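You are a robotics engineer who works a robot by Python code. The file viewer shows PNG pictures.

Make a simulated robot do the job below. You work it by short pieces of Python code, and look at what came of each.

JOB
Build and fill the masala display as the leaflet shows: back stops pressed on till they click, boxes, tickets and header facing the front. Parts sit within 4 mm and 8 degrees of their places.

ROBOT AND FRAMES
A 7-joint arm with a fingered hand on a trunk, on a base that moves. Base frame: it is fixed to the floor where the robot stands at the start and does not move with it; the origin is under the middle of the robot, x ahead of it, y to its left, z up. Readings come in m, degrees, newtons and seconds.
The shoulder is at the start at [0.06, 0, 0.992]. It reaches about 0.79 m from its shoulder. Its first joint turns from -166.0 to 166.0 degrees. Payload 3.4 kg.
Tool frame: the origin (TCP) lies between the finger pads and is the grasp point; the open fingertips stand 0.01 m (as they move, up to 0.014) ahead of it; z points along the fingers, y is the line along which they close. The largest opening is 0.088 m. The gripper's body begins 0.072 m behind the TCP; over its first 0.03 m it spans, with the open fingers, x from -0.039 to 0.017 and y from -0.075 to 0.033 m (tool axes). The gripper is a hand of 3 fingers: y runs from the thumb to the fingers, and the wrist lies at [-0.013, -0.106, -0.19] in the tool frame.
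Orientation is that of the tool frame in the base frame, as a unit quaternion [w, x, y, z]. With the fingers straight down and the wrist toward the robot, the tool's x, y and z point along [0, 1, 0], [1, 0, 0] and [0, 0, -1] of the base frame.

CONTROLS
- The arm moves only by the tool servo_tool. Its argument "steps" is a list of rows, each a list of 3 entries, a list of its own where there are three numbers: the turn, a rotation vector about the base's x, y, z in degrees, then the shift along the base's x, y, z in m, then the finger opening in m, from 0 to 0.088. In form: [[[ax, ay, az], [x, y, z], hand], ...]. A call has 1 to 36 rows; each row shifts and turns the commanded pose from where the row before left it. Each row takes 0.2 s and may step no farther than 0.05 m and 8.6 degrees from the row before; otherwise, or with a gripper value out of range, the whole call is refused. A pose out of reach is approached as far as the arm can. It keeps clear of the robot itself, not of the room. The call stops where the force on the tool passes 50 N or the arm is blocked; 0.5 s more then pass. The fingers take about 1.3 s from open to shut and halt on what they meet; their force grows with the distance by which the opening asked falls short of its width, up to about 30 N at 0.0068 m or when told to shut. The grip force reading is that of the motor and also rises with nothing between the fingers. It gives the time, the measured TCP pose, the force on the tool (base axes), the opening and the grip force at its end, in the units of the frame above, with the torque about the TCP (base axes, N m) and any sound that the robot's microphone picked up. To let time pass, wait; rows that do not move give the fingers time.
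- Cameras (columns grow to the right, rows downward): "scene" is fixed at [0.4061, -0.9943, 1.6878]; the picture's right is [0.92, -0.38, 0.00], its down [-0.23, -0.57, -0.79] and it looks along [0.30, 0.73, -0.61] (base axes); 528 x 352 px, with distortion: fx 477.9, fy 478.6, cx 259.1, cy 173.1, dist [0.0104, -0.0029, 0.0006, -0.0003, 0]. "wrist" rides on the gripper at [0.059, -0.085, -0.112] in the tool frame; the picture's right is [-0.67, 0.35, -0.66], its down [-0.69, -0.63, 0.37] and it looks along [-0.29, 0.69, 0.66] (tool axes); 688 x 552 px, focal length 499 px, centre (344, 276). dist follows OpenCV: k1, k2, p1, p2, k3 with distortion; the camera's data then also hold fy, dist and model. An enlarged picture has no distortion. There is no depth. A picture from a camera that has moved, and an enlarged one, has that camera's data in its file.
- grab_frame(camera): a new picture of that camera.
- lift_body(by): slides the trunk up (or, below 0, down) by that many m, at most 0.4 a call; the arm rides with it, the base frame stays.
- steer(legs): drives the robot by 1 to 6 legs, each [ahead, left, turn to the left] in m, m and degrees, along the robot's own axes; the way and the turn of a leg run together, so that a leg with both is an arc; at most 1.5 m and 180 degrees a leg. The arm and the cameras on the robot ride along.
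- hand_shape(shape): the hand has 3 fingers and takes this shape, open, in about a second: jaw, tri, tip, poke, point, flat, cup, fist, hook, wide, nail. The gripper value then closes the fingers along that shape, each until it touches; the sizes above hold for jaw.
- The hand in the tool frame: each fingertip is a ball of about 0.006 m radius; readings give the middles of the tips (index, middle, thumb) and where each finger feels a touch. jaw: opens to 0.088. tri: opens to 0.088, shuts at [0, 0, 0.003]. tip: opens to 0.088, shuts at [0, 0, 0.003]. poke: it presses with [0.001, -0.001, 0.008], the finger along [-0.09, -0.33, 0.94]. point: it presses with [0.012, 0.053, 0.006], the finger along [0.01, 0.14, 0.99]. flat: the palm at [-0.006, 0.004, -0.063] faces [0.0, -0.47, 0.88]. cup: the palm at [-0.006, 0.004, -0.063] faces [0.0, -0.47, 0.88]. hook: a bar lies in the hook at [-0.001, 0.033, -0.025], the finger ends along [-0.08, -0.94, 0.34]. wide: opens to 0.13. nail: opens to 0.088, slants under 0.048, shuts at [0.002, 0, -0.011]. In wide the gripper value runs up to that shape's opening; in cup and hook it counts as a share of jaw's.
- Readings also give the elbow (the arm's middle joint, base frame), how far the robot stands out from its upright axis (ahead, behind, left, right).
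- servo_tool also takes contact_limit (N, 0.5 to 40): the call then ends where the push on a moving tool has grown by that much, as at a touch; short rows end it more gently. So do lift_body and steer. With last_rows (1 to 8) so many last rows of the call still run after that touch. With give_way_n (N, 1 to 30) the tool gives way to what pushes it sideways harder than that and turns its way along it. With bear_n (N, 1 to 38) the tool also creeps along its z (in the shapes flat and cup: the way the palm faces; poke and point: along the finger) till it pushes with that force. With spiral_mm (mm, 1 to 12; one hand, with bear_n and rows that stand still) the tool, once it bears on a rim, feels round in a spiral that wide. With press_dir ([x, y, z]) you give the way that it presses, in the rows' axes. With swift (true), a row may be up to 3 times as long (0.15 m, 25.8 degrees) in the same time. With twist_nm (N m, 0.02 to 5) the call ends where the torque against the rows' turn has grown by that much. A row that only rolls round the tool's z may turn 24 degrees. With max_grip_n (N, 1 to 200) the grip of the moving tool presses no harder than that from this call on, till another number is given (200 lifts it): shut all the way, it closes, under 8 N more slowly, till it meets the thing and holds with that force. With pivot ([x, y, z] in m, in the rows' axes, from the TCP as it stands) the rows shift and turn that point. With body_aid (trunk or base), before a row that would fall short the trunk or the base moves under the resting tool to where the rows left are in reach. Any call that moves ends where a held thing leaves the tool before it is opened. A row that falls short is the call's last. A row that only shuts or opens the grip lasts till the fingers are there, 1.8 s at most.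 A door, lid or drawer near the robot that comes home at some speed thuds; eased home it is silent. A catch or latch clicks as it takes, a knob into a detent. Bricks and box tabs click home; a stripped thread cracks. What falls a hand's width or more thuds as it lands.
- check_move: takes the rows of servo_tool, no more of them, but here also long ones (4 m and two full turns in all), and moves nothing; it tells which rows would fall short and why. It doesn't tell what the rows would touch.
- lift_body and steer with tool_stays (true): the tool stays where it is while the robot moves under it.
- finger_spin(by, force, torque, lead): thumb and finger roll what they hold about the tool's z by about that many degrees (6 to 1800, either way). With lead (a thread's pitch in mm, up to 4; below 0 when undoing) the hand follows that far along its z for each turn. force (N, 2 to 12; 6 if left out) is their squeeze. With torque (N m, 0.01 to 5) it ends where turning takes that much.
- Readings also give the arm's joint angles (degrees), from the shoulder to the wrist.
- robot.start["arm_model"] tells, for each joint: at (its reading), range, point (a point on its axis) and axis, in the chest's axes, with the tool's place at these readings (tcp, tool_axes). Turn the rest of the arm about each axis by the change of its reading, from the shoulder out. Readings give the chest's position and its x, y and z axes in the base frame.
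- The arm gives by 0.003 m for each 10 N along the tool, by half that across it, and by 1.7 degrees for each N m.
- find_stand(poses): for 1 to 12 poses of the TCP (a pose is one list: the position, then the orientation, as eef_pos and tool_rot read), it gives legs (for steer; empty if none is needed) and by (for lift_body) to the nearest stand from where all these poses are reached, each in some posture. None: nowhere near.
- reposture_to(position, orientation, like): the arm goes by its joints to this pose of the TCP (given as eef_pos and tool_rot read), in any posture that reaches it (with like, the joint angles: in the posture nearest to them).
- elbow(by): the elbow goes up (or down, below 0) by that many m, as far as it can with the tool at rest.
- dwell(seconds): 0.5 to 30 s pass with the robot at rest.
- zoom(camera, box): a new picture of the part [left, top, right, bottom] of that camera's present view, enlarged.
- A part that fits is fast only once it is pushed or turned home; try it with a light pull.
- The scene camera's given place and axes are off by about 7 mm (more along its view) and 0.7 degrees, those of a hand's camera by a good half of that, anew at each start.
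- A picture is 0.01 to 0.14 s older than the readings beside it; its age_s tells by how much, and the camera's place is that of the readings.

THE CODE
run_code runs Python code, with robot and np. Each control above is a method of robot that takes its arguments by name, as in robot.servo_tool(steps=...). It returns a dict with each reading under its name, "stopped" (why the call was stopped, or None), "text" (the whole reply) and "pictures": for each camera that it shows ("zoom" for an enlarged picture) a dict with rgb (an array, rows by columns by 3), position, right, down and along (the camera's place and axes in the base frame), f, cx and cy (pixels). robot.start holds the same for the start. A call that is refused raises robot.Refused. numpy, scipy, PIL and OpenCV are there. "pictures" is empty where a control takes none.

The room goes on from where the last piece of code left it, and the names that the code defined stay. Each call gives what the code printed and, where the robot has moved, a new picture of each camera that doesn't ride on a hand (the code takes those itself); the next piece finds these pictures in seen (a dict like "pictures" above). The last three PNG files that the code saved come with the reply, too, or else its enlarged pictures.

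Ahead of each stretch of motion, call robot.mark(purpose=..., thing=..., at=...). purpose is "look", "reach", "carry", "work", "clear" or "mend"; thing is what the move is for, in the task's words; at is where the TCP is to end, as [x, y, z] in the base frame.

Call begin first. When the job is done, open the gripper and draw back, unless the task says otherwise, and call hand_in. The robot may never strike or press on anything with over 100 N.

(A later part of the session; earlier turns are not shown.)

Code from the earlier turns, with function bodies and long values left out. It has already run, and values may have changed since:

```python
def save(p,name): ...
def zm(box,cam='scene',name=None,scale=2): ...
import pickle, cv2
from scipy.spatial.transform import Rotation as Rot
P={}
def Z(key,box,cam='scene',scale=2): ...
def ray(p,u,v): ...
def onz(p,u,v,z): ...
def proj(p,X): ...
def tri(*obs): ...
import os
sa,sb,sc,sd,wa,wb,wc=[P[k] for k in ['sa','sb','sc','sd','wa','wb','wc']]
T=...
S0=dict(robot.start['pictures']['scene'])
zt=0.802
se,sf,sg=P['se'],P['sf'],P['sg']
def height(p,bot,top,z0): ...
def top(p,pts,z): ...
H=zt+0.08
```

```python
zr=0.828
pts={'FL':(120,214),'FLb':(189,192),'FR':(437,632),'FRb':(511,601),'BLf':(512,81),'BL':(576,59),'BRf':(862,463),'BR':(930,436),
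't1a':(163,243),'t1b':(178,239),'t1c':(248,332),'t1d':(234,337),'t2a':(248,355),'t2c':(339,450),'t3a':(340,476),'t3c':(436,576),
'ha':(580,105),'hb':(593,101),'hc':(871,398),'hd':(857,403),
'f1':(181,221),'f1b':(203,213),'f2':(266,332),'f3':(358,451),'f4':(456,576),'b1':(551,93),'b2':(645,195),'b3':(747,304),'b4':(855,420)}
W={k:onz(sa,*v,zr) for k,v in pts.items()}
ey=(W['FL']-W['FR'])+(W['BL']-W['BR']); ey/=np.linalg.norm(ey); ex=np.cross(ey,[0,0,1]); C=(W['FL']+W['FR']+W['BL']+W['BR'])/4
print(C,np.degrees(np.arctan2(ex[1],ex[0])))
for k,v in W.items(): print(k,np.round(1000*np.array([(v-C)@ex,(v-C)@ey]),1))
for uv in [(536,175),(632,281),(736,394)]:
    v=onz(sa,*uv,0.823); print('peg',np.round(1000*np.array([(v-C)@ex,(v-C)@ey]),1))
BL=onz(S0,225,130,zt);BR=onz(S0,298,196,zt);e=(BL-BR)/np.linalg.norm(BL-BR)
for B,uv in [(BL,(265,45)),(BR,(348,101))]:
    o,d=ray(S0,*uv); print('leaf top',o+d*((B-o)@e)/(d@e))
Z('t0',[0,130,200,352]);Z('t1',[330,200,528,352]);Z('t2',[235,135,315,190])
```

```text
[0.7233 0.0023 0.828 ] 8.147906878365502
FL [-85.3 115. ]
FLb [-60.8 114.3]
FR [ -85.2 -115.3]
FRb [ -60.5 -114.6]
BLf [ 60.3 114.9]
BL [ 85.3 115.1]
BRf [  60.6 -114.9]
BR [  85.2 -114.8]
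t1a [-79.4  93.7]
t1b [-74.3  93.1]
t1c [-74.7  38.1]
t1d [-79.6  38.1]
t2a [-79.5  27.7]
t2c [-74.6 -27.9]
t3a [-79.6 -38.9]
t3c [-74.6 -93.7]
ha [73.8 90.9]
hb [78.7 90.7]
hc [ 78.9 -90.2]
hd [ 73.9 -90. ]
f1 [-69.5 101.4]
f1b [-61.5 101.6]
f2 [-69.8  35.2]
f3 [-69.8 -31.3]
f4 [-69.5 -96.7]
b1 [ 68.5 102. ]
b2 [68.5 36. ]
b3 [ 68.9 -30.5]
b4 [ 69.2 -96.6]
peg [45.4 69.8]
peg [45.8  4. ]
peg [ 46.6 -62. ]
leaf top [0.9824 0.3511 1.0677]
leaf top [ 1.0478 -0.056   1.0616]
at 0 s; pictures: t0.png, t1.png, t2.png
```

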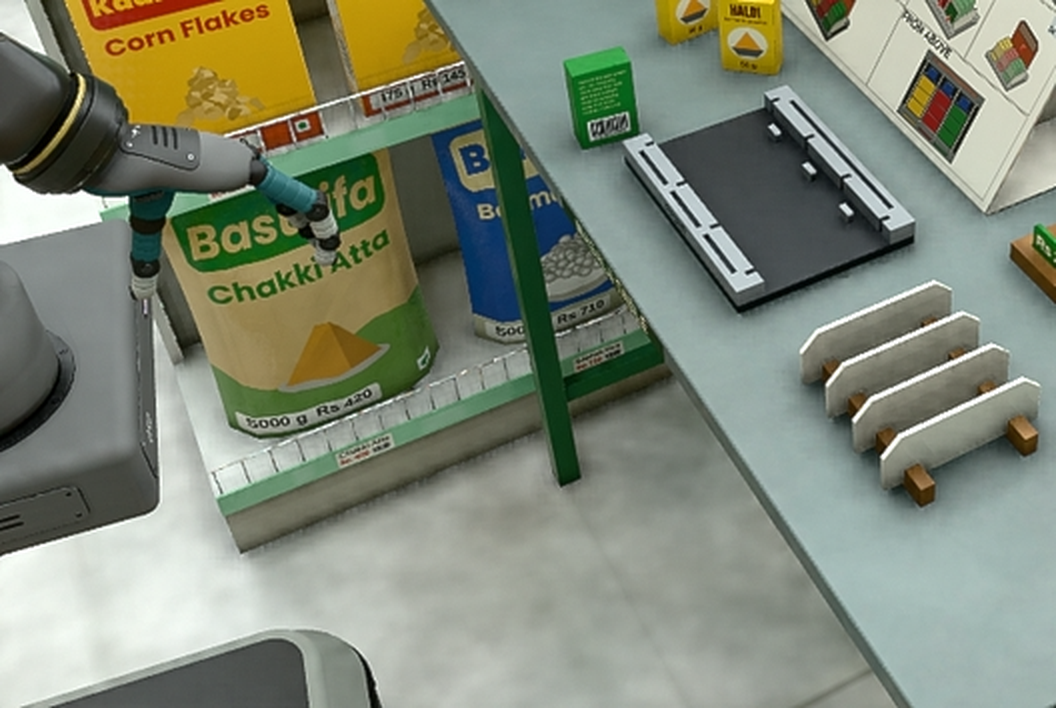

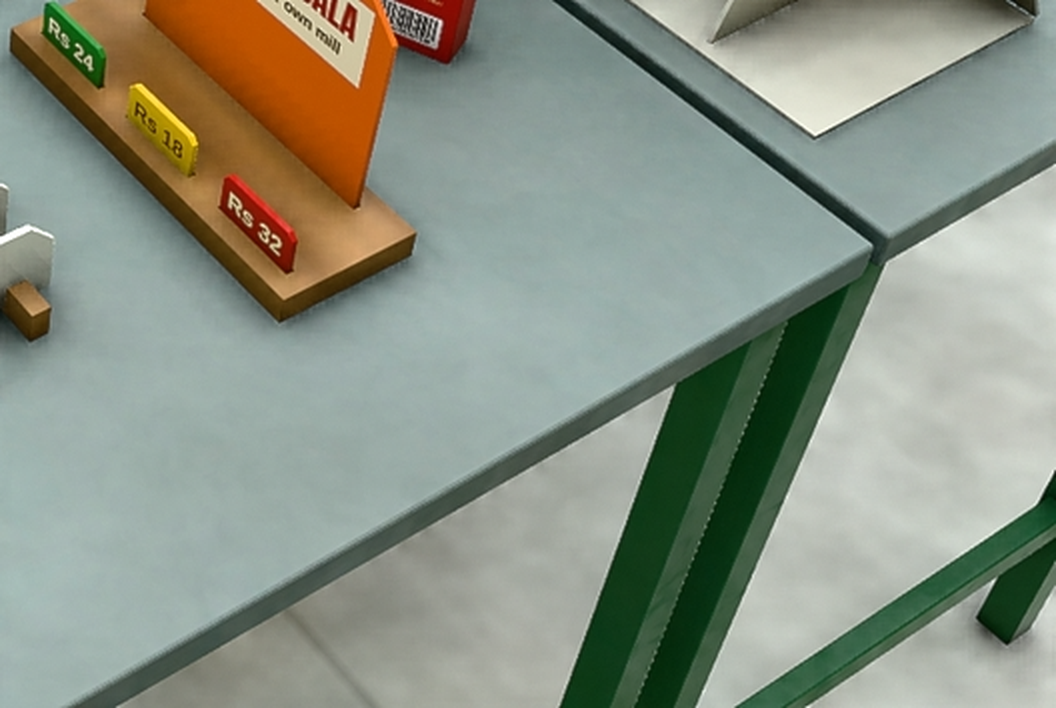

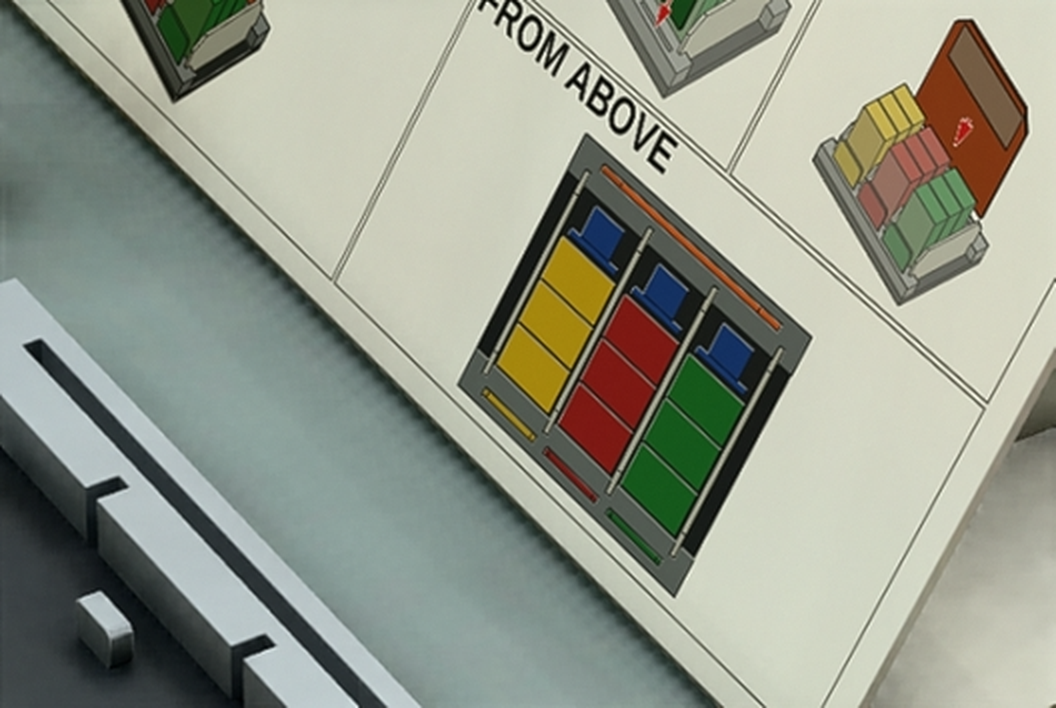

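```python
p=Z('t2',[266,142,302,184],scale=3)
im=cv2.imread('t2.png')
# corners from previous picture, carried over by rays
import copy
pold=Z('t3',[235,135,315,190]); os.remove('t3.png')
def carry(pa,pb,uv):
    o,d=ray(pa,*uv); return proj(pb,o+d)[0]
src=np.float32([carry(pold,p,uv) for uv in [(586,133),(812,337),(675,597),(458,384)]])
k=5
dst=np.float32([[0,0],[230,0],[230,170],[0,170]])*k+50
out=cv2.warpPerspective(im,cv2.getPerspectiveTransform(src,dst),(230*k+100,170*k+100),flags=cv2.INTER_CUBIC)
cv2.imwrite('top.png',out)
t0=P['t0']
for z in [0.70,0.75,0.8,0.84]: print(z,[onz(t0,*uv,z) for uv in [(152,228),(140,455)]])
print('leg',onz(t0,570,485,0),'shelf',onz(t0,243,552,0),onz(t0,660,380,0), 'basecorner',onz(t0,350,650,0.3))
W0=dict(robot.grab_frame(camera='wrist')['pictures']['wrist'])
print('leg2',onz(W0,170,428,0), 'corner',onz(W0,377,330,zt), onz(W0,470,122,zt))
```

```text
0.7 [array([0.193 , 0.3096, 0.7   ]), array([0.1716, 0.0103, 0.7   ])]
0.75 [array([0.2038, 0.2436, 0.75  ]), array([ 0.1835, -0.0405,  0.75  ])]
0.8 [array([0.2146, 0.1776, 0.8   ]), array([ 0.1953, -0.0914,  0.8   ])]
0.84 [array([0.2232, 0.1248, 0.84  ]), array([ 0.2048, -0.1321,  0.84  ])]
leg [0.5558 0.4369 0.    ] shelf [0.1261 0.4928 0.    ] [0.7276 0.5794 0.    ] basecorner [0.2674 0.0586 0.3   ]
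leg2 [ 0.68   -0.5091  0.    ] corner [ 0.6222 -0.4442  0.802 ] [ 1.2638 -0.4531  0.802 ]
at 0 s; pictures: t2.png, top.png
```

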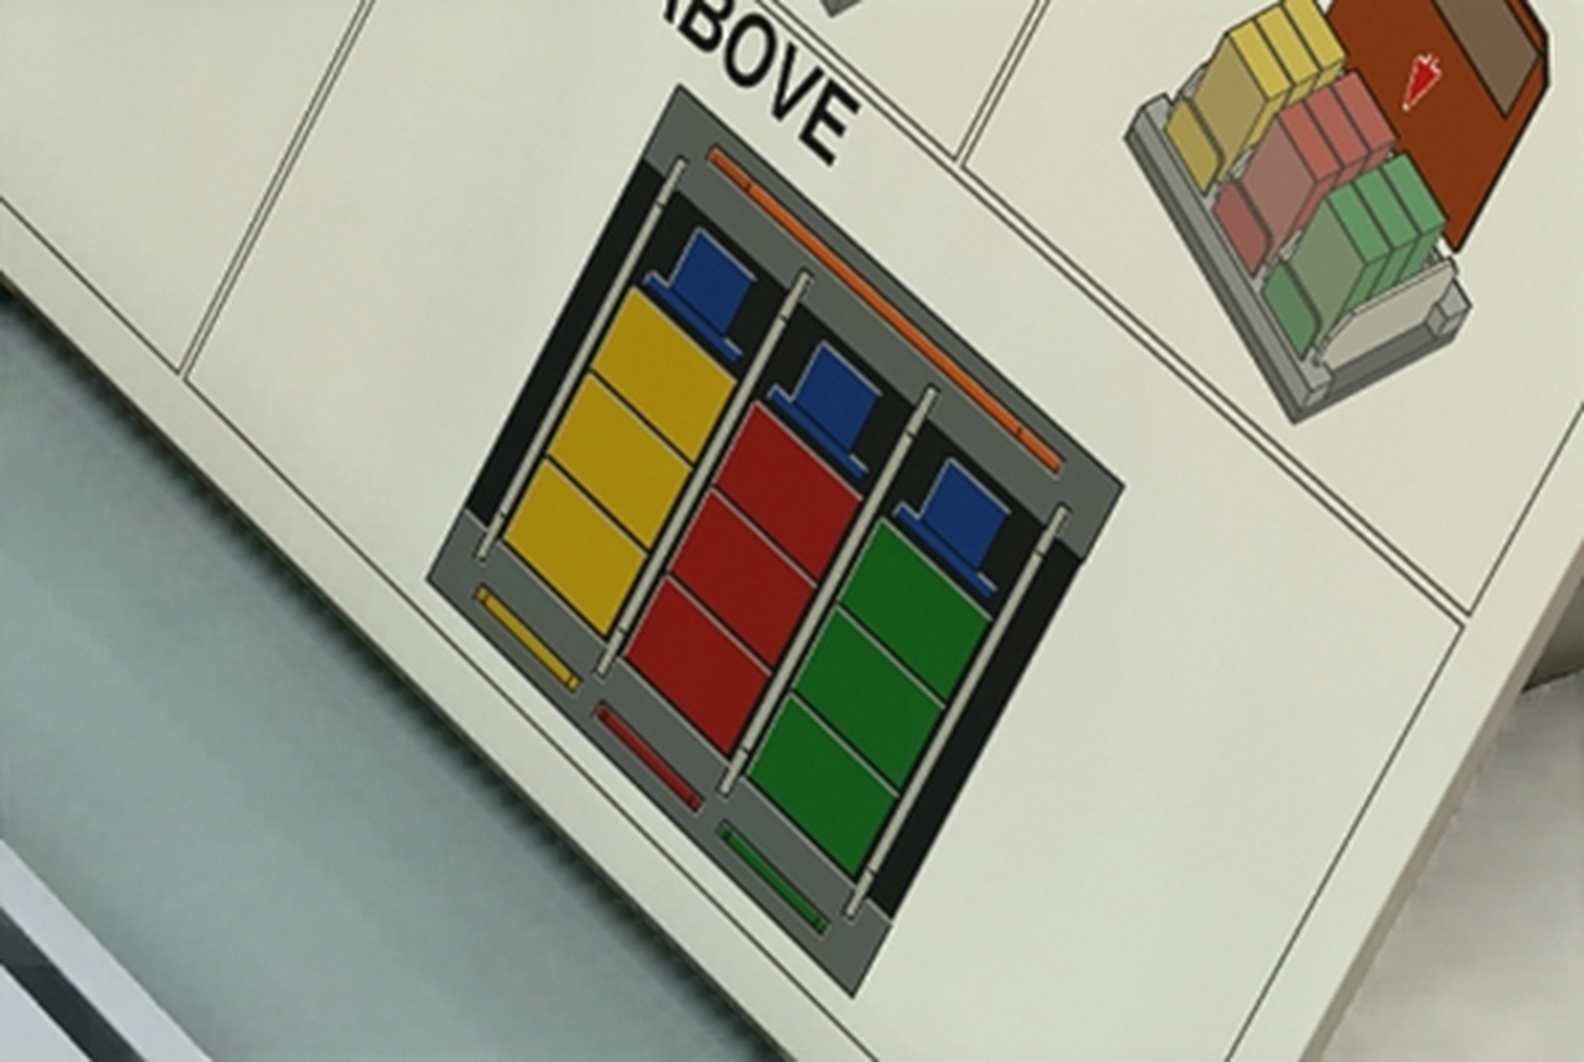

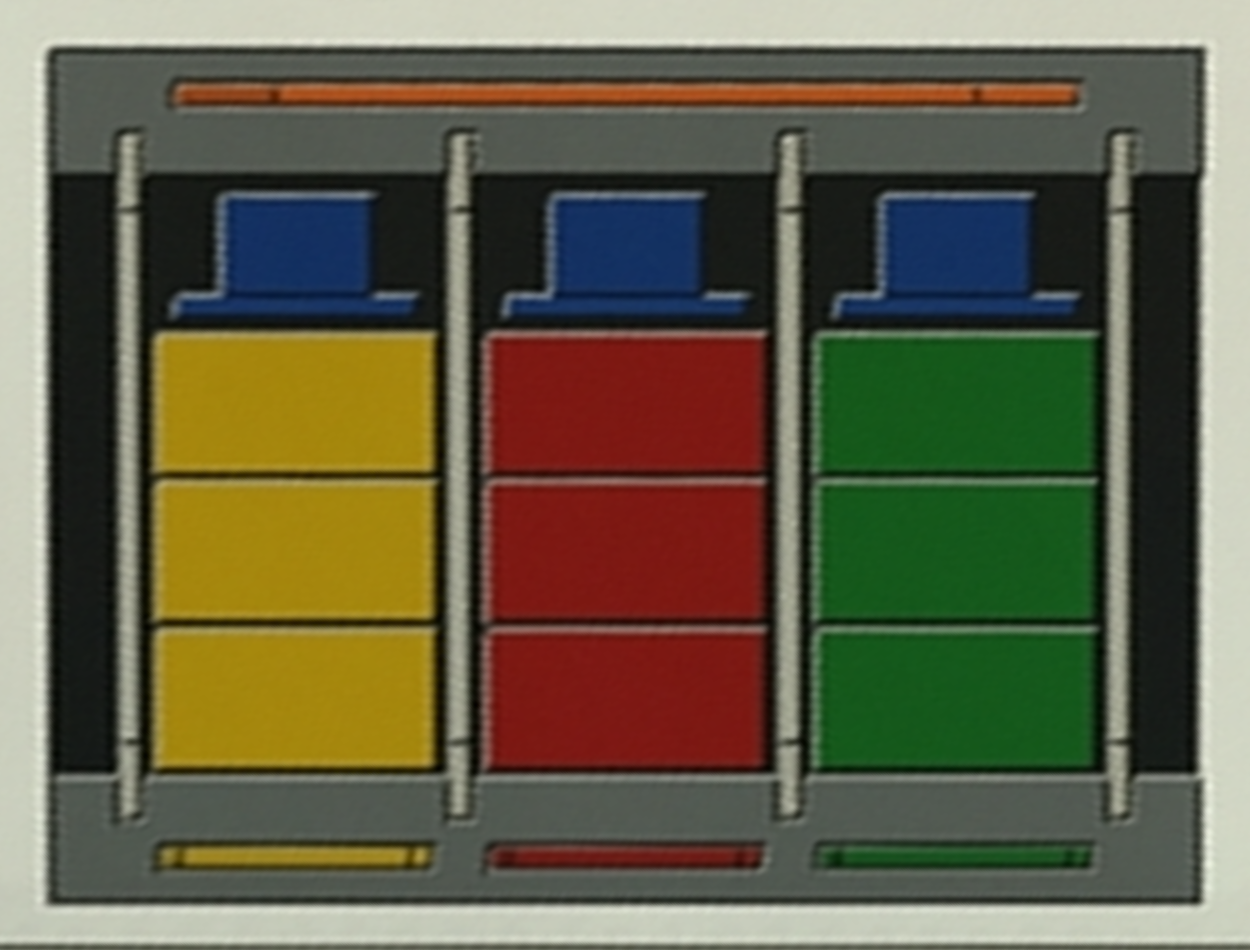

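```python
from scipy.optimize import least_squares
AM=robot.start['arm_model']
Q0=np.array(AM['at']);RNG=np.array(AM['range']);PT=np.array(AM['point']);AX=np.array(AM['axis']);AX/=np.linalg.norm(AX,axis=1)[:,None]
TCP0=np.array(AM['tcp']);RT0=np.array(AM['tool_axes']).T
U_,_,V_=np.linalg.svd(RT0);RT0=U_@V_
def rv(a,th):
    K=np.array([[0,-a[2],a[1]],[a[2],0,-a[0]],[-a[1],a[0],0]]); return np.eye(3)+np.sin(th)*K+(1-np.cos(th))*K@K
def fk(q):
    R=np.eye(3);t=np.zeros(3);pts=[];axs=[]
    for i in range(7):
        pts.append(R@PT[i]+t);axs.append(R@AX[i])
        Ri=rv(AX[i],np.radians(q[i]-Q0[i])); t=t+R@(PT[i]-Ri@PT[i]); R=R@Ri
    return R@TCP0+t,R@RT0,np.array(pts),np.array(axs)
def Rz(d): return rv(np.array([0,0,1.]),np.radians(d))
RD=np.array([[0,1,0],[1,0,0],[0,0,-1.]]).T
TH=8.15; C0=np.array([0.7233,0.0023,0])
def t2b(p): return C0+Rz(TH)@np.array(p,float)
def b2t(p): return (np.array(p,float)-C0)@Rz(TH)
def ori(psi,lean=0,pitch=0):
    # psi: heading of tool y in the table frame; lean about tool y, pitch about tool x
    return Rz(TH+psi)@RD@rv(np.array([0,1.,0]),np.radians(lean))@rv(np.array([1.,0,0]),np.radians(pitch))
def ik(p,R,q0,it=60,w=0.0):
    q=np.array(q0,float)
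    for k in range(it):
        x,Rc,pts,axs=fk(q)
        e=np.r_[p-x,0.3*Rot.from_matrix(R@Rc.T).as_rotvec()]
        if np.linalg.norm(e)<2e-4: return q,True
        J=np.vstack([np.cross(axs,x-pts).T,0.3*axs.T])
        free=np.ones(7,bool)
        for _ in range(2):
            Jf=J*free
            dq=np.degrees(Jf.T@np.linalg.solve(Jf@Jf.T+1e-4*np.eye(6),e))
            free=~(((q<=RNG[:,0]+1e-6)&(dq<0))|((q>=RNG[:,1]-1e-6)&(dq>0)))&free
        m=np.abs(dq).max()
        if m>20: dq*=20/m
        q=np.clip(q+dq,RNG[:,0],RNG[:,1])
    return q,False
print(fk(np.zeros(7))[:3])
print(height(t0,(135,452),(158,505),0.83))
for n,v in {'G1':(0.619,0.159),'Y1':(0.7433,0.2984),'Y2':(0.785,0.2145),'G2':(0.79,0.394),'Y3':(0.848,0.4716),'R1':(1.1227,-0.219),'R2':(1.035,-0.115),'SA':(1.15,-0.14),'SB':(0.99,0.54),'leg':(0.5558,0.4369),'leg2':(0.68,-0.5091),'shelf':(0.1261,0.4928),'shelf2':(0.7276,0.5794),'lTL':(0.9824,0.3511),'lTR':(1.0478,-0.056),'lBL':(0.8235,0.3204),'lBR':(0.9016,-0.0842),'rob':(0,0)}.items(): print(n,b2t([*v,0])[:2])
Z('t0',[0,0,264,176]);Z('t1',[250,0,528,186])
```

```text
(array([0.091 , 0.0123, 0.7865]), array([[-0.0001, -0.7981,  0.6025],
       [ 1.    , -0.0003, -0.0002],
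       [ 0.0003,  0.6025,  0.7981]]), array([[ 0.0606, -0.0002, -0.1532],
       [ 0.0607, -0.0002,  0.0003],
       [ 0.0608, -0.0002,  0.0784],
       [ 0.0952, -0.0003,  0.2606],
       [ 0.0611, -0.0003,  0.36  ],
       [ 0.0613, -0.0004,  0.5712],
       [ 0.0613, -0.0004,  0.6412]]))
(array([ 0.1992, -0.1175,  0.83  ]), array([ 0.199 , -0.1176,  0.7705]))
G1 [-0.081   0.1699]
Y1 [0.0618 0.2903]
Y2 [0.0912 0.2013]
G2 [0.1216 0.3783]
Y3 [0.19   0.4469]
R1 [ 0.364  -0.2757]
R2 [ 0.2919 -0.1603]
SA [ 0.4022 -0.2014]
SB [0.3402 0.4945]
leg [-0.1042  0.454 ]
leg2 [-0.1154 -0.5001]
shelf [-0.5216  0.5702]
shelf2 [0.0861 0.5707]
lTL [0.3059 0.3085]
lTR [ 0.313  -0.1037]
lBL [0.1443 0.3007]
lBR [ 0.1642 -0.1109]
rob [-0.7163  0.1003]
at 0 s; pictures: t0.png, t1.png
```

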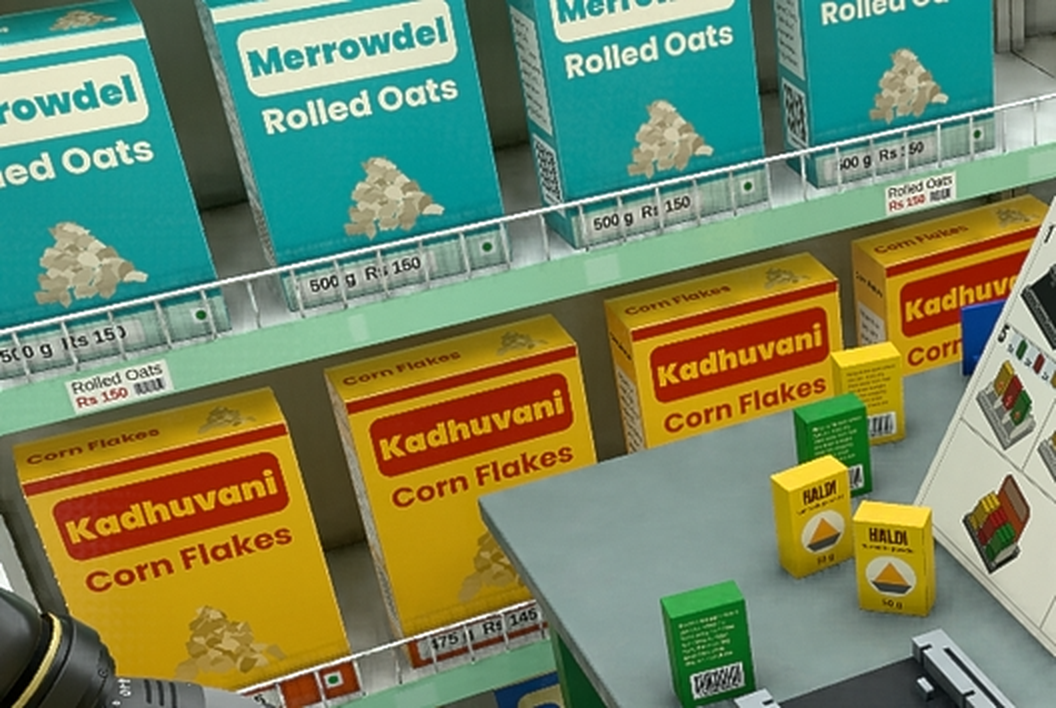

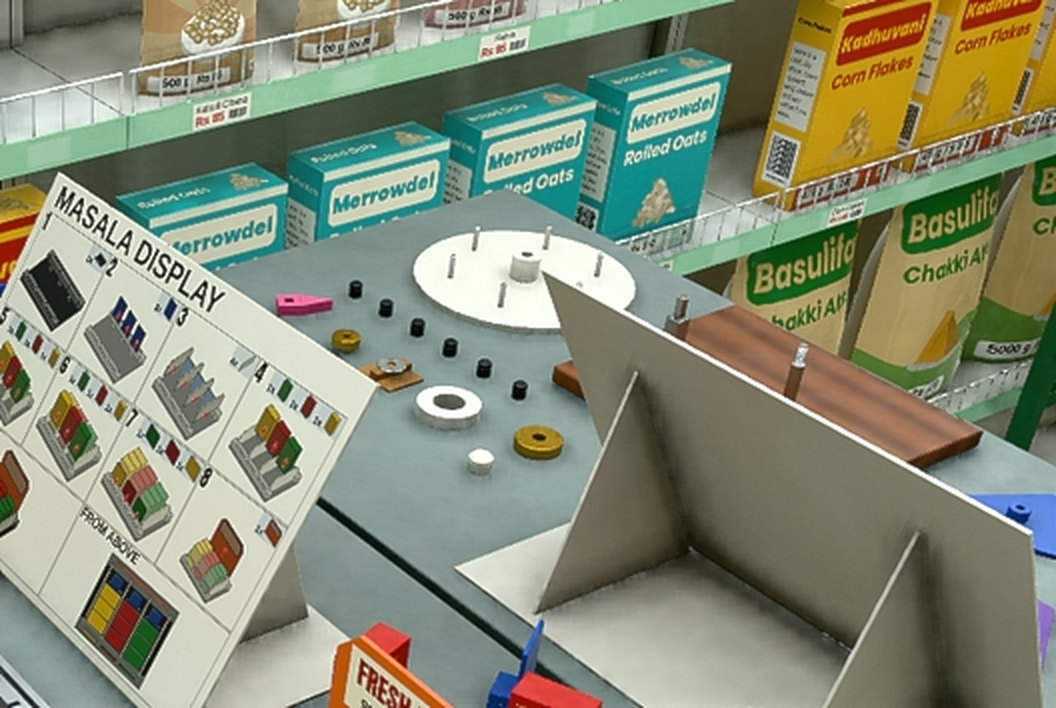

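```python
t1=P['t1']
A=onz(t1,455,568,zt);print('foot corner',b2t(A))
Bq=onz(P['t1'],540,612,zt);print('rib',b2t(Bq))
e=Rz(TH)@np.array([0,1,0.])
for uv in [(541,272),(1032,532)]:
    for z in (1.03,1.065,1.1): print(uv,z,b2t(onz(t1,*uv,z)))
print('stopA foot in wc',proj(wc,[[1.1316,-0.1378,0.802],[1.1316,-0.1378,0.82],[1.1376,-0.1605,0.802]]))
print('R2',[b2t(onz(wc,*uv,zt)) for uv in [(245,163),(253,50)]])
# shelf edge heights (Y=0.57)
for uv in [(530,215),(530,270),(400,640)]:
    o,d=ray(P['t0'],*uv); print('shelf',b2t(o+d*((t2b([0,0.57,0])-o)@e)/(d@e)))
Z('wd',[290,0,400,70],'wrist',1); Z('we',[440,0,688,200],'wrist',1)
```

```text
foot corner [ 0.4921 -0.0372  0.802 ]
rib [ 0.5103 -0.1206  0.802 ]
(541, 272) 1.03 [0.5847 0.0139 1.03  ]
(541, 272) 1.065 [ 0.5294 -0.0369  1.065 ]
(541, 272) 1.1 [ 0.474  -0.0878  1.1   ]
(1032, 532) 1.03 [ 0.5957 -0.4285  1.03  ]
(1032, 532) 1.065 [ 0.5398 -0.4558  1.065 ]
(1032, 532) 1.1 [ 0.4839 -0.4831  1.1   ]
stopA foot in wc [[451.8795  96.9151]
 [493.7568  52.3481]
 [510.1457 155.9605]]
R2 [array([ 0.2652, -0.1605,  0.802 ]), array([ 0.3119, -0.1454,  0.802 ])]
shelf [-0.0519  0.57    1.0208]
shelf [-0.0599  0.57    0.9731]
shelf [-0.2369  0.57    0.6506]
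at 0 s; pictures: wd.png, we.png
```

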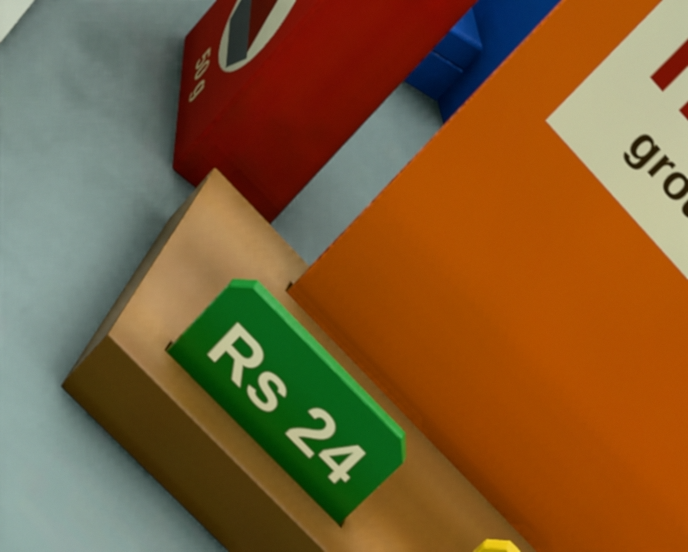

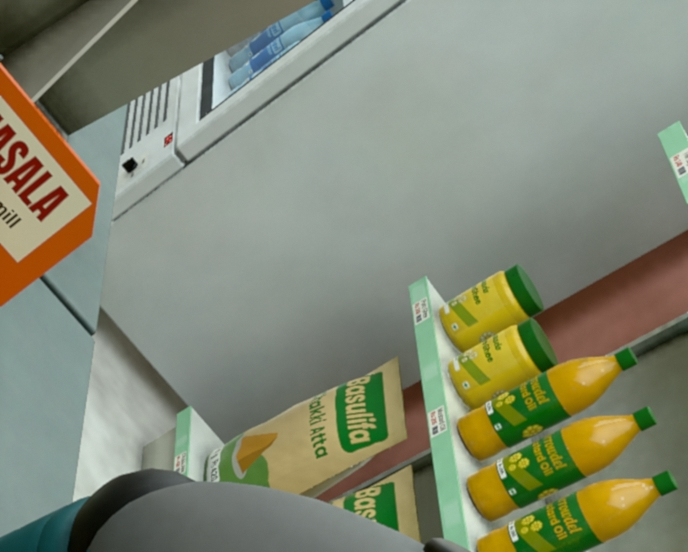

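```python
we=P['we']
print('wall foot',[b2t(onz(we,*uv,0)) for uv in [(102,308),(185,408)]],'shelf foot',b2t(onz(we,142,447,0)))
for uv in [(408,285),(658,133),(176,412)]:
    o,d=ray(we,*uv); print(uv,b2t(o),d@Rz(TH))
print('floor pts',[b2t(onz(W0,*uv,0)) for uv in [(484,420),(478,540),(465,480),(270,250),(205,400)]])
Z('wd',[440,380,688,552],'wrist',1); Z('wf',[140,220,400,450],'wrist',1)
```

```text
wall foot [array([ 2.6115, -1.3612,  0.    ]), array([ 2.5997, -1.7004,  0.    ])] shelf foot [ 2.26   -1.5562  0.    ]
(408, 285) [-0.5283 -0.1208  1.2106] [ 0.874  -0.4497 -0.1842]
(658, 133) [-0.5283 -0.1208  1.2106] [ 0.8884 -0.457  -0.0428]
(176, 412) [-0.5283 -0.1208  1.2106] [ 0.8423 -0.4244 -0.3323]
floor pts [array([ 0.533 , -1.6864,  0.    ]), array([ 0.0679, -1.7032,  0.    ]), array([ 0.2416, -1.6019,  0.    ]), array([ 0.5342, -0.5237,  0.    ]), array([-0.0109, -0.549 ,  0.    ])]
at 0 s; pictures: wd.png, wf.png
```

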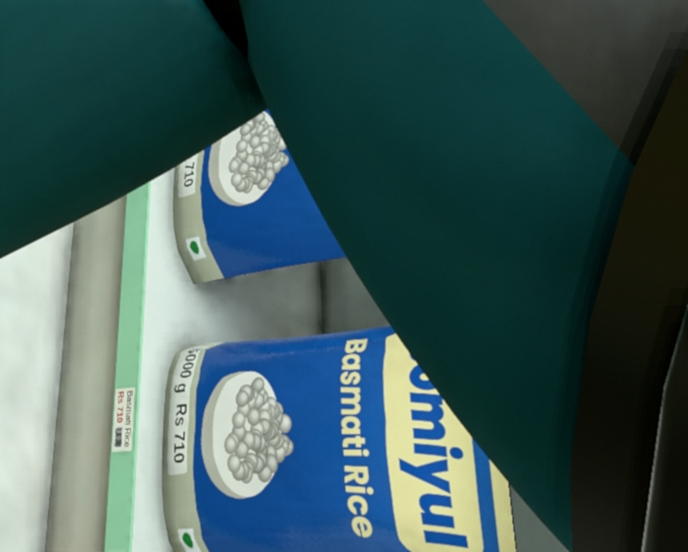

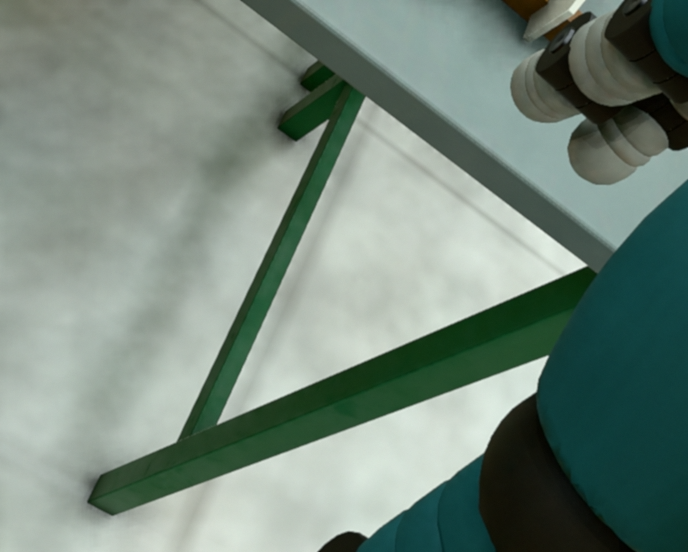

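```python
def to_chest(stand,pt,R):
    # stand=(X,Y,heading in table frame, chest z)
    Rc=Rz(TH+stand[2]); o=t2b([stand[0],stand[1],stand[3]])
    return Rc.T@(t2b(pt)-o),Rc.T@R
def from_chest(stand,x):
    Rc=Rz(TH+stand[2]); o=t2b([stand[0],stand[1],stand[3]])
    return b2t(np.asarray(x)@Rc.T+o)
rng=np.random.default_rng(0)
def sols(stand,pt,R,n=30):
    p,Rr=to_chest(stand,pt,R); out=[]
    for i in range(n):
        q,ok=ik(p,Rr,rng.uniform(RNG[:,0],RNG[:,1])*0.8)
        if ok: out.append(q)
    return out
def margin(q): return np.min(np.minimum(q-RNG[:,0],RNG[:,1]-q))
def show(stand,pt,R,k=3,name=''):
    S=sols(stand,pt,R); S.sort(key=lambda q:-fk(q)[2][3][2])
    print(name,len(S))
    for q in S[:k]:
        pts=from_chest(stand,fk(q)[2]); print('   ',np.round(q),'elb',pts[3].round(3),'wr',pts[5].round(3),'m',round(margin(q)))
S1=(-0.34,0.0,0,1.10)
for psi in (0,90,-90,180,140,-140): show(S1,(0.033,0,0.875),ori(psi),name=f'psi{psi}')
show((0.25,-0.82,90,1.10),(0.402,-0.2,0.86),ori(122),name='SA')
print(robot.check_move(steps=[[[0,0,0],[0.1,0.25,0.1],0.04]])['text'])
```

```text
psi0 0
psi90 15
    [  21.   28.    4.  121.   43.   53. -142.] elb [-0.136 -0.054  1.314] wr [ 0.046 -0.106  1.065] m 26
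    [  33.   29.   17.  121. -144.  -50.   43.] elb [-0.144 -0.078  1.311] wr [ 0.046 -0.106  1.065] m 20
    [ -11.   32.  -31.  121. -121.  -64.   28.] elb [-0.115  0.012  1.305] wr [ 0.046 -0.106  1.065] m 26
psi-90 24
    [ -9.  25.  11. 127. 130. -55. -31.] elb [-0.14   0.028  1.321] wr [0.02  0.106 1.065] m 20
    [ -3.  26.  17. 127. -53.  57. 151.] elb [-0.137  0.018  1.32 ] wr [0.02  0.106 1.065] m 20
    [-42.  27. -24. 127. -34.  47. 137.] elb [-0.162  0.088  1.318] wr [0.02  0.106 1.065] m 20
psi180 20
    [  10.   40.   15.  100.   -7.   78. -172.] elb [-0.087 -0.027  1.277] wr [0.139 0.013 1.065] m 0
    [-18.  41. -20. 100.  12.  78. 172.] elb [-0.089  0.049  1.275] wr [0.139 0.013 1.065] m 0
    [-19.  41. -21. 100.  13.  78. 171.] elb [-0.09   0.051  1.274] wr [0.139 0.013 1.065] m 1
psi140 25
    [  10.   37.    2.  104. -162.  -72.   21.] elb [-0.097 -0.032  1.286] wr [ 0.122 -0.058  1.065] m 2
    [  11.   37.    4.  104. -163.  -72.   22.] elb [-0.097 -0.035  1.286] wr [ 0.122 -0.058  1.065] m 1
    [  12.   37.    5.  104. -163.  -72.   22.] elb [-0.097 -0.037  1.286] wr [ 0.122 -0.058  1.065] m 1
psi-140 20
    [-14.  35.  -3. 108. 164. -71. -19.] elb [-0.105  0.042  1.292] wr [0.106 0.078 1.065] m 0
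    [-45.  43. -39. 108.   7.  69. 142.] elb [-0.124  0.123  1.272] wr [0.106 0.078 1.065] m 30
    [-49.  46. -45. 108.  11.  70. 138.] elb [-0.127  0.139  1.263] wr [0.106 0.078 1.065] m 34
SA 11
    [ 22.  62.  -5.  62.  51.  46. -89.] elb [ 0.345 -0.532  1.192] wr [ 0.469 -0.283  1.05 ] m 56
    [  22.   62.   -5.   61. -128.  -46.   91.] elb [ 0.344 -0.532  1.192] wr [ 0.469 -0.283  1.05 ] m 36
    [ 31.  63.  12.  61.  33.  41. -82.] elb [ 0.372 -0.545  1.19 ] wr [ 0.469 -0.283  1.05 ] m 55
every row is in reach
fingertips at the last pose, as now bent (base frame): [[0.452, 0.004, 1.196], [0.453, -0.01, 1.195], [0.353, -0.001, 1.197]]
at 0 s; pictures: scene
```

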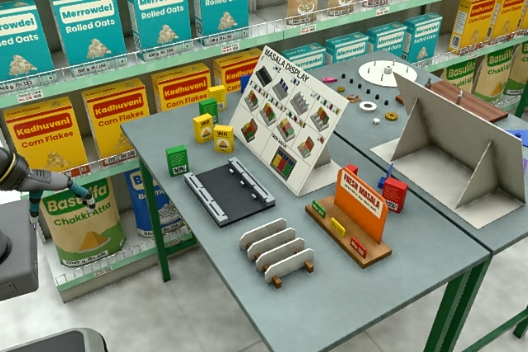

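```python
from scipy.spatial.transform import Slerp
LAST=dict(robot.start); WID=0.0874
def q2R(q): return Rot.from_quat([q[1],q[2],q[3],q[0]]).as_matrix()
def R2q(R):
    x=Rot.from_matrix(R).as_quat(); return [float(x[3]),float(x[0]),float(x[1]),float(x[2])]
def pose(): return np.array(LAST['eef_pos'],float),q2R(LAST['tool_rot'])
def stand():
    x,y,h=LAST['robot x, y, heading']; p=b2t([x,y,0]); return (p[0],p[1],h-TH,LAST['chest position'][2])
def desc(R):
    Rt=Rz(-TH)@R; y=Rt[:,1]; psi=np.degrees(np.arctan2(y[1],y[0]))
    L=(Rz(psi)@RD).T@Rt; e=Rot.from_matrix(L).as_euler('YXZ',degrees=True)
    return np.round([psi,e[0],e[1]],2)
def upd(r,quiet=False):
    global LAST
    LAST=r
    if not quiet:
        p,R=pose()
        print(f"t={r['time_s']} stop={r['stopped']} T={b2t(p)} psi,lean,pitch={desc(R)} F={r['contact_force']} M={r['moment']} w={r['width']} g={r['grasp_force']}")
        print('   q',r['joint angles'],'elb',b2t(r['elbow']).round(3),'stand',np.round(stand(),3))
        ex_={k:v for k,v in r.items() if k not in robot.start}
        if ex_: print('   ',ex_)
    return r
def mkrows(wps,v=0.04,w=8.0,blend=0.04,start=None,w0=None,ease=2.0):
    # wps: list of (table-frame point, R, opening); smooth rows from the present pose
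    p0,R0=start if start is not None else pose()
    Ps=[p0]+[t2b(a[0]) for a in wps]; Rs=[R0]; Ws=[WID if w0 is None else w0]
    for a in wps:
        Rs.append(Rs[-1] if a[1] is None else a[1]); Ws.append(Ws[-1] if a[2] is None else a[2])
    n=len(Ps)-1; N=60
    us=np.linspace(0,n,n*N+1); Ps=np.array(Ps)
    pos=np.stack([np.interp(us,range(n+1),Ps[:,i]) for i in range(3)],1)
    L=np.linalg.norm(np.diff(Ps,axis=0),axis=1)
    for k in range(1,n):
        if L[k-1]<1e-4 or L[k]<1e-4: continue
        a=min(blend/L[k-1],0.45); b=min(blend/L[k],0.45)
        A=Ps[k]+(Ps[k-1]-Ps[k])*a; B=Ps[k]+(Ps[k+1]-Ps[k])*b
        m=(us>k-a)&(us<k+b); u=us[m]
        t=np.where(u<k,0.5*(u-(k-a))/a,0.5+0.5*(u-k)/b)[:,None]
        pos[m]=(1-t)**2*A+2*t*(1-t)*Ps[k]+t*t*B
    sl=Slerp(range(n+1),Rot.from_matrix(np.array(Rs))); rot=sl(us)
    da=np.degrees((rot[1:]*rot[:-1].inv()).magnitude()); dp=np.linalg.norm(np.diff(pos,axis=0),axis=1)
    s=np.r_[0,np.cumsum(np.maximum(np.maximum(dp/v,da/w),1e-6))]
    K=max(1,int(np.ceil(s[-1]+(ease if s[-1]>1 else s[-1]*ease*0.5))))
    k=np.arange(K)+0.5; sp=np.minimum(1,np.minimum(k,K-k)/max(ease,1e-6)); 
    while sp.sum()<s[-1] : 
        K+=1; k=np.arange(K)+0.5; sp=np.minimum(1,np.minimum(k,K-k)/max(ease,1e-6))
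    sk=np.r_[0,np.cumsum(sp)]/sp.sum()*s[-1]; uk=np.clip(np.interp(sk,s,us),0,n)
    pk=np.stack([np.interp(uk,us,pos[:,i]) for i in range(3)],1); rk=sl(uk); wk=np.interp(uk,range(n+1),Ws)
    rows=[[ [float(x) for x in np.degrees((rk[i+1]*rk[i].inv()).as_rotvec())],[float(x) for x in pk[i+1]-pk[i]],float(np.clip(wk[i+1],0,0.088))] for i in range(K)]
    return rows
def chk(rows):
    while len(rows)>36:
        new=[]
        for i in range(0,len(rows),2):
            g=rows[i:i+2]; R=Rot.identity()
            for a in g: R=Rot.from_rotvec(np.radians(a[0]))*R
            new.append([list(map(float,np.degrees(R.as_rotvec()))),list(map(float,np.sum([a[1] for a in g],0))),g[-1][2]])
        rows=new
    t=robot.check_move(steps=rows)['text']; return t.startswith('every row is in reach'),t
def run(rows,check=True,quiet=False,**kw):
    global WID
    if check:
        ok,t=chk(rows)
        if not ok: print('NOT RUN:',t); raise RuntimeError('reach')
    for i in range(0,len(rows),36):
        r=upd(robot.servo_tool(steps=rows[i:i+36],**kw),quiet); WID=rows[i:i+36][-1][2]
        if r['stopped']: break
    return r
def go(wps,v=0.04,w=8.0,blend=0.04,ease=2.0,**kw): return run(mkrows(wps,v,w,blend,ease=ease),**kw)
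def mark(purpose,thing,pt): robot.mark(purpose=purpose,thing=thing,at=[round(float(x),4) for x in t2b(pt)])
def leg(a,b):
    # arc leg from stand a to stand b (table frame)
    th=np.radians(b[2]-a[2]); d=(Rz(-a[2])@np.array([b[0]-a[0],b[1]-a[1],0]))[:2]
    V=np.eye(2) if abs(th)<1e-6 else np.array([[np.sin(th),-(1-np.cos(th))],[1-np.cos(th),np.sin(th)]])/th
    u=np.linalg.solve(V,d); return [float(u[0]),float(u[1]),float(np.degrees(th))]
def legpath(a,l,n=20):
    out=[]
    for t in np.linspace(0,1,n):
        th=np.radians(l[2]*t); V=np.eye(2) if abs(th)<1e-6 else np.array([[np.sin(th),-(1-np.cos(th))],[1-np.cos(th),np.sin(th)]])/th
        d=Rz(a[2])[:2,:2]@V@(np.array(l[:2])*t); out.append((a[0]+d[0],a[1]+d[1],a[2]+l[2]*t))
    return out
def drive(*st,**kw):
    a=stand(); legs=[]
    for b in st: legs.append(leg(a,b)); a=b
    return upd(robot.steer(legs=legs,**kw))
def base_clear(st):
    pts=np.array([[-0.115,y] for y in (-0.5,0.454)]+[[x,y] for x in np.linspace(-0.115,1.0,30) for y in (-0.5,0.454)]+[[x,y] for x in np.linspace(-0.52,1,30) for y in (0.55,-1.55)])
    l=(pts-np.array(st[:2]))@Rz(st[2])[:2,:2]
    d=np.linalg.norm(np.maximum(np.abs(l)-[0.27,0.245],0),axis=1).min()-0.02
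    return d
def Wp(key,show=True):
    p=dict(robot.grab_frame(camera='wrist')['pictures']['wrist']); p['tcp']=pose(); P[key]=p
    if show: save(p,key+'.png')
    return p
for k in ('wa','wb','wc'): P[k]['tcp']=pose()
W0['tcp']=pose()
a=stand()
for mid in [(-0.55,-0.80,35),(-0.5,-0.85,45),(-0.56,-0.70,30)]:
    for a_,b_ in ((a,mid),(mid,(0.25,-0.84,90))):
        l=leg(a_,b_); pth=legpath(a_,l); print(mid,np.round(l,2),np.round([base_clear(s) for s in pth][::2],2))
tgt=b2t([0.40,0.0,1.22])
mark('reach','back stop',tgt)
upd(robot.lift_body(by=0.10))
go([(tgt,ori(22-TH),0.04)])
Wp('w1')
print(LAST['text'])
```

```text
(-0.55, -0.8, 35) [-0.05 -0.94 43.05] [0.21 0.29 0.37 0.32 0.29 0.26 0.25 0.24 0.24 0.24]
(-0.55, -0.8, 35) [ 0.35 -0.76 55.  ] [0.24 0.2  0.17 0.14 0.12 0.09 0.08 0.06 0.06 0.06]
(-0.5, -0.85, 45) [-0.1  -1.01 53.05] [0.21 0.3  0.36 0.32 0.28 0.25 0.23 0.23 0.22 0.23]
(-0.5, -0.85, 45) [ 0.3  -0.71 45.  ] [0.23 0.2  0.17 0.14 0.12 0.1  0.08 0.07 0.06 0.06]
(-0.56, -0.7, 30) [ 0.   -0.83 38.05] [0.21 0.28 0.36 0.32 0.28 0.25 0.23 0.22 0.2  0.2 ]
(-0.56, -0.7, 30) [ 0.3  -0.81 60.  ] [0.2  0.16 0.13 0.1  0.08 0.06 0.05 0.04 0.05 0.05]
t=1.9 stop=None T=[-0.4526 -0.1899  1.1986] psi,lean,pitch=[-8.15 -0.   -0.16] F=[-0.3, -0.3, -0.5] M=[-0.03, 0.03, 0.03] w=0.0875 g=0.0
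   q [43.5, -11.1, -16.2, 100.9, 29.9, 72.0, -64.8] elb [-0.678  0.101  1.353] stand [-0.716  0.102 -8.05   1.092]
t=4.9 stop=None T=[-0.3175  0.0407  1.2206] psi,lean,pitch=[13.71 -0.22  0.13] F=[-0.2, 0.7, 0.1] M=[-0.04, 0.0, 0.02] w=0.0385 g=0.1
   q [29.5, -19.2, 12.8, 103.6, 28.2, 66.8, -42.9] elb [-0.692  0.129  1.348] stand [-0.716  0.102 -8.05   1.092]
    {"joints allow a turn about the tool's z of": [140.0, -90.0]}
time_s: 4.9
eef_pos: [0.4032, -0.0024, 1.2206]
tool_rot: [0.001, 0.56, 0.828, -0.002]
contact_force: [-0.2, 0.7, 0.1]
moment: [-0.04, 0.0, 0.02]
width: 0.0385
grasp_force: 0.1
shape: jaw
fingertips: [[0.0049, 0.0269, 0.0046], [-0.008, 0.0258, 0.0037], [0.0, -0.0264, 0.0015]]
joint angles: [29.5, -19.2, 12.8, 103.6, 28.2, 66.8, -42.9]
elbow: [0.02, 0.0322, 1.3478]
joints allow a turn about the tool's z of: [140.0, -90.0]
trunk travel left (down, up): [-0.565, 0.025]
robot x, y, heading: [0.0004, 0.0018, 0.1]
stands out: [0.459, 0.245, 0.24, 0.236]
chest position: [-0.0004, 0.0011, 1.0922]
chest axes: [[1.0, 0.0, 0.0006], [0.0, 1.0, -0.0005], [-0.0006, 0.0005, 1.0]]
at 5 s; pictures: scene, w1.png
```

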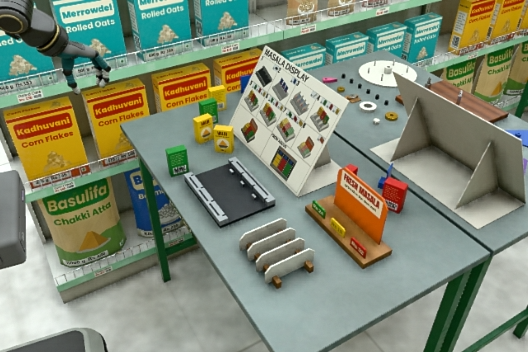

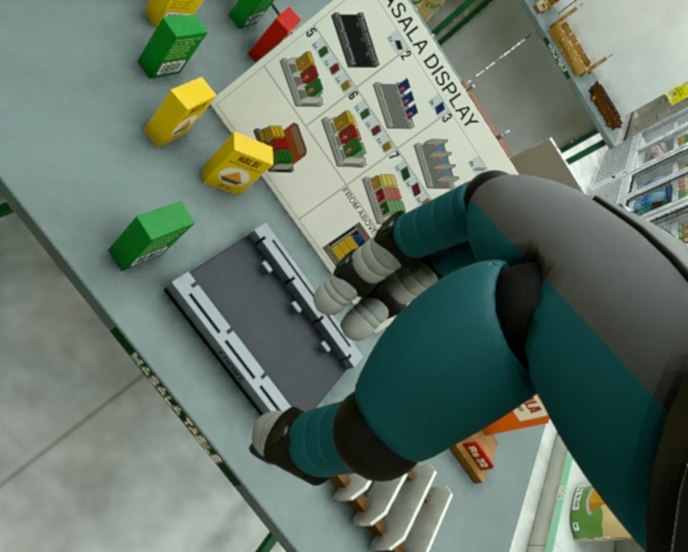

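```python
def ZW(key,box,scale=1):
    p=Z(key,box,'wrist',scale); p['tcp']=pose(); return p
ZW('w1a',[130,0,340,130],2); ZW('w1b',[150,210,380,420],2); ZW('w1c',[95,60,295,280],2)
```

```text
at 5 s; pictures: w1a.png, w1b.png, w1c.png
```

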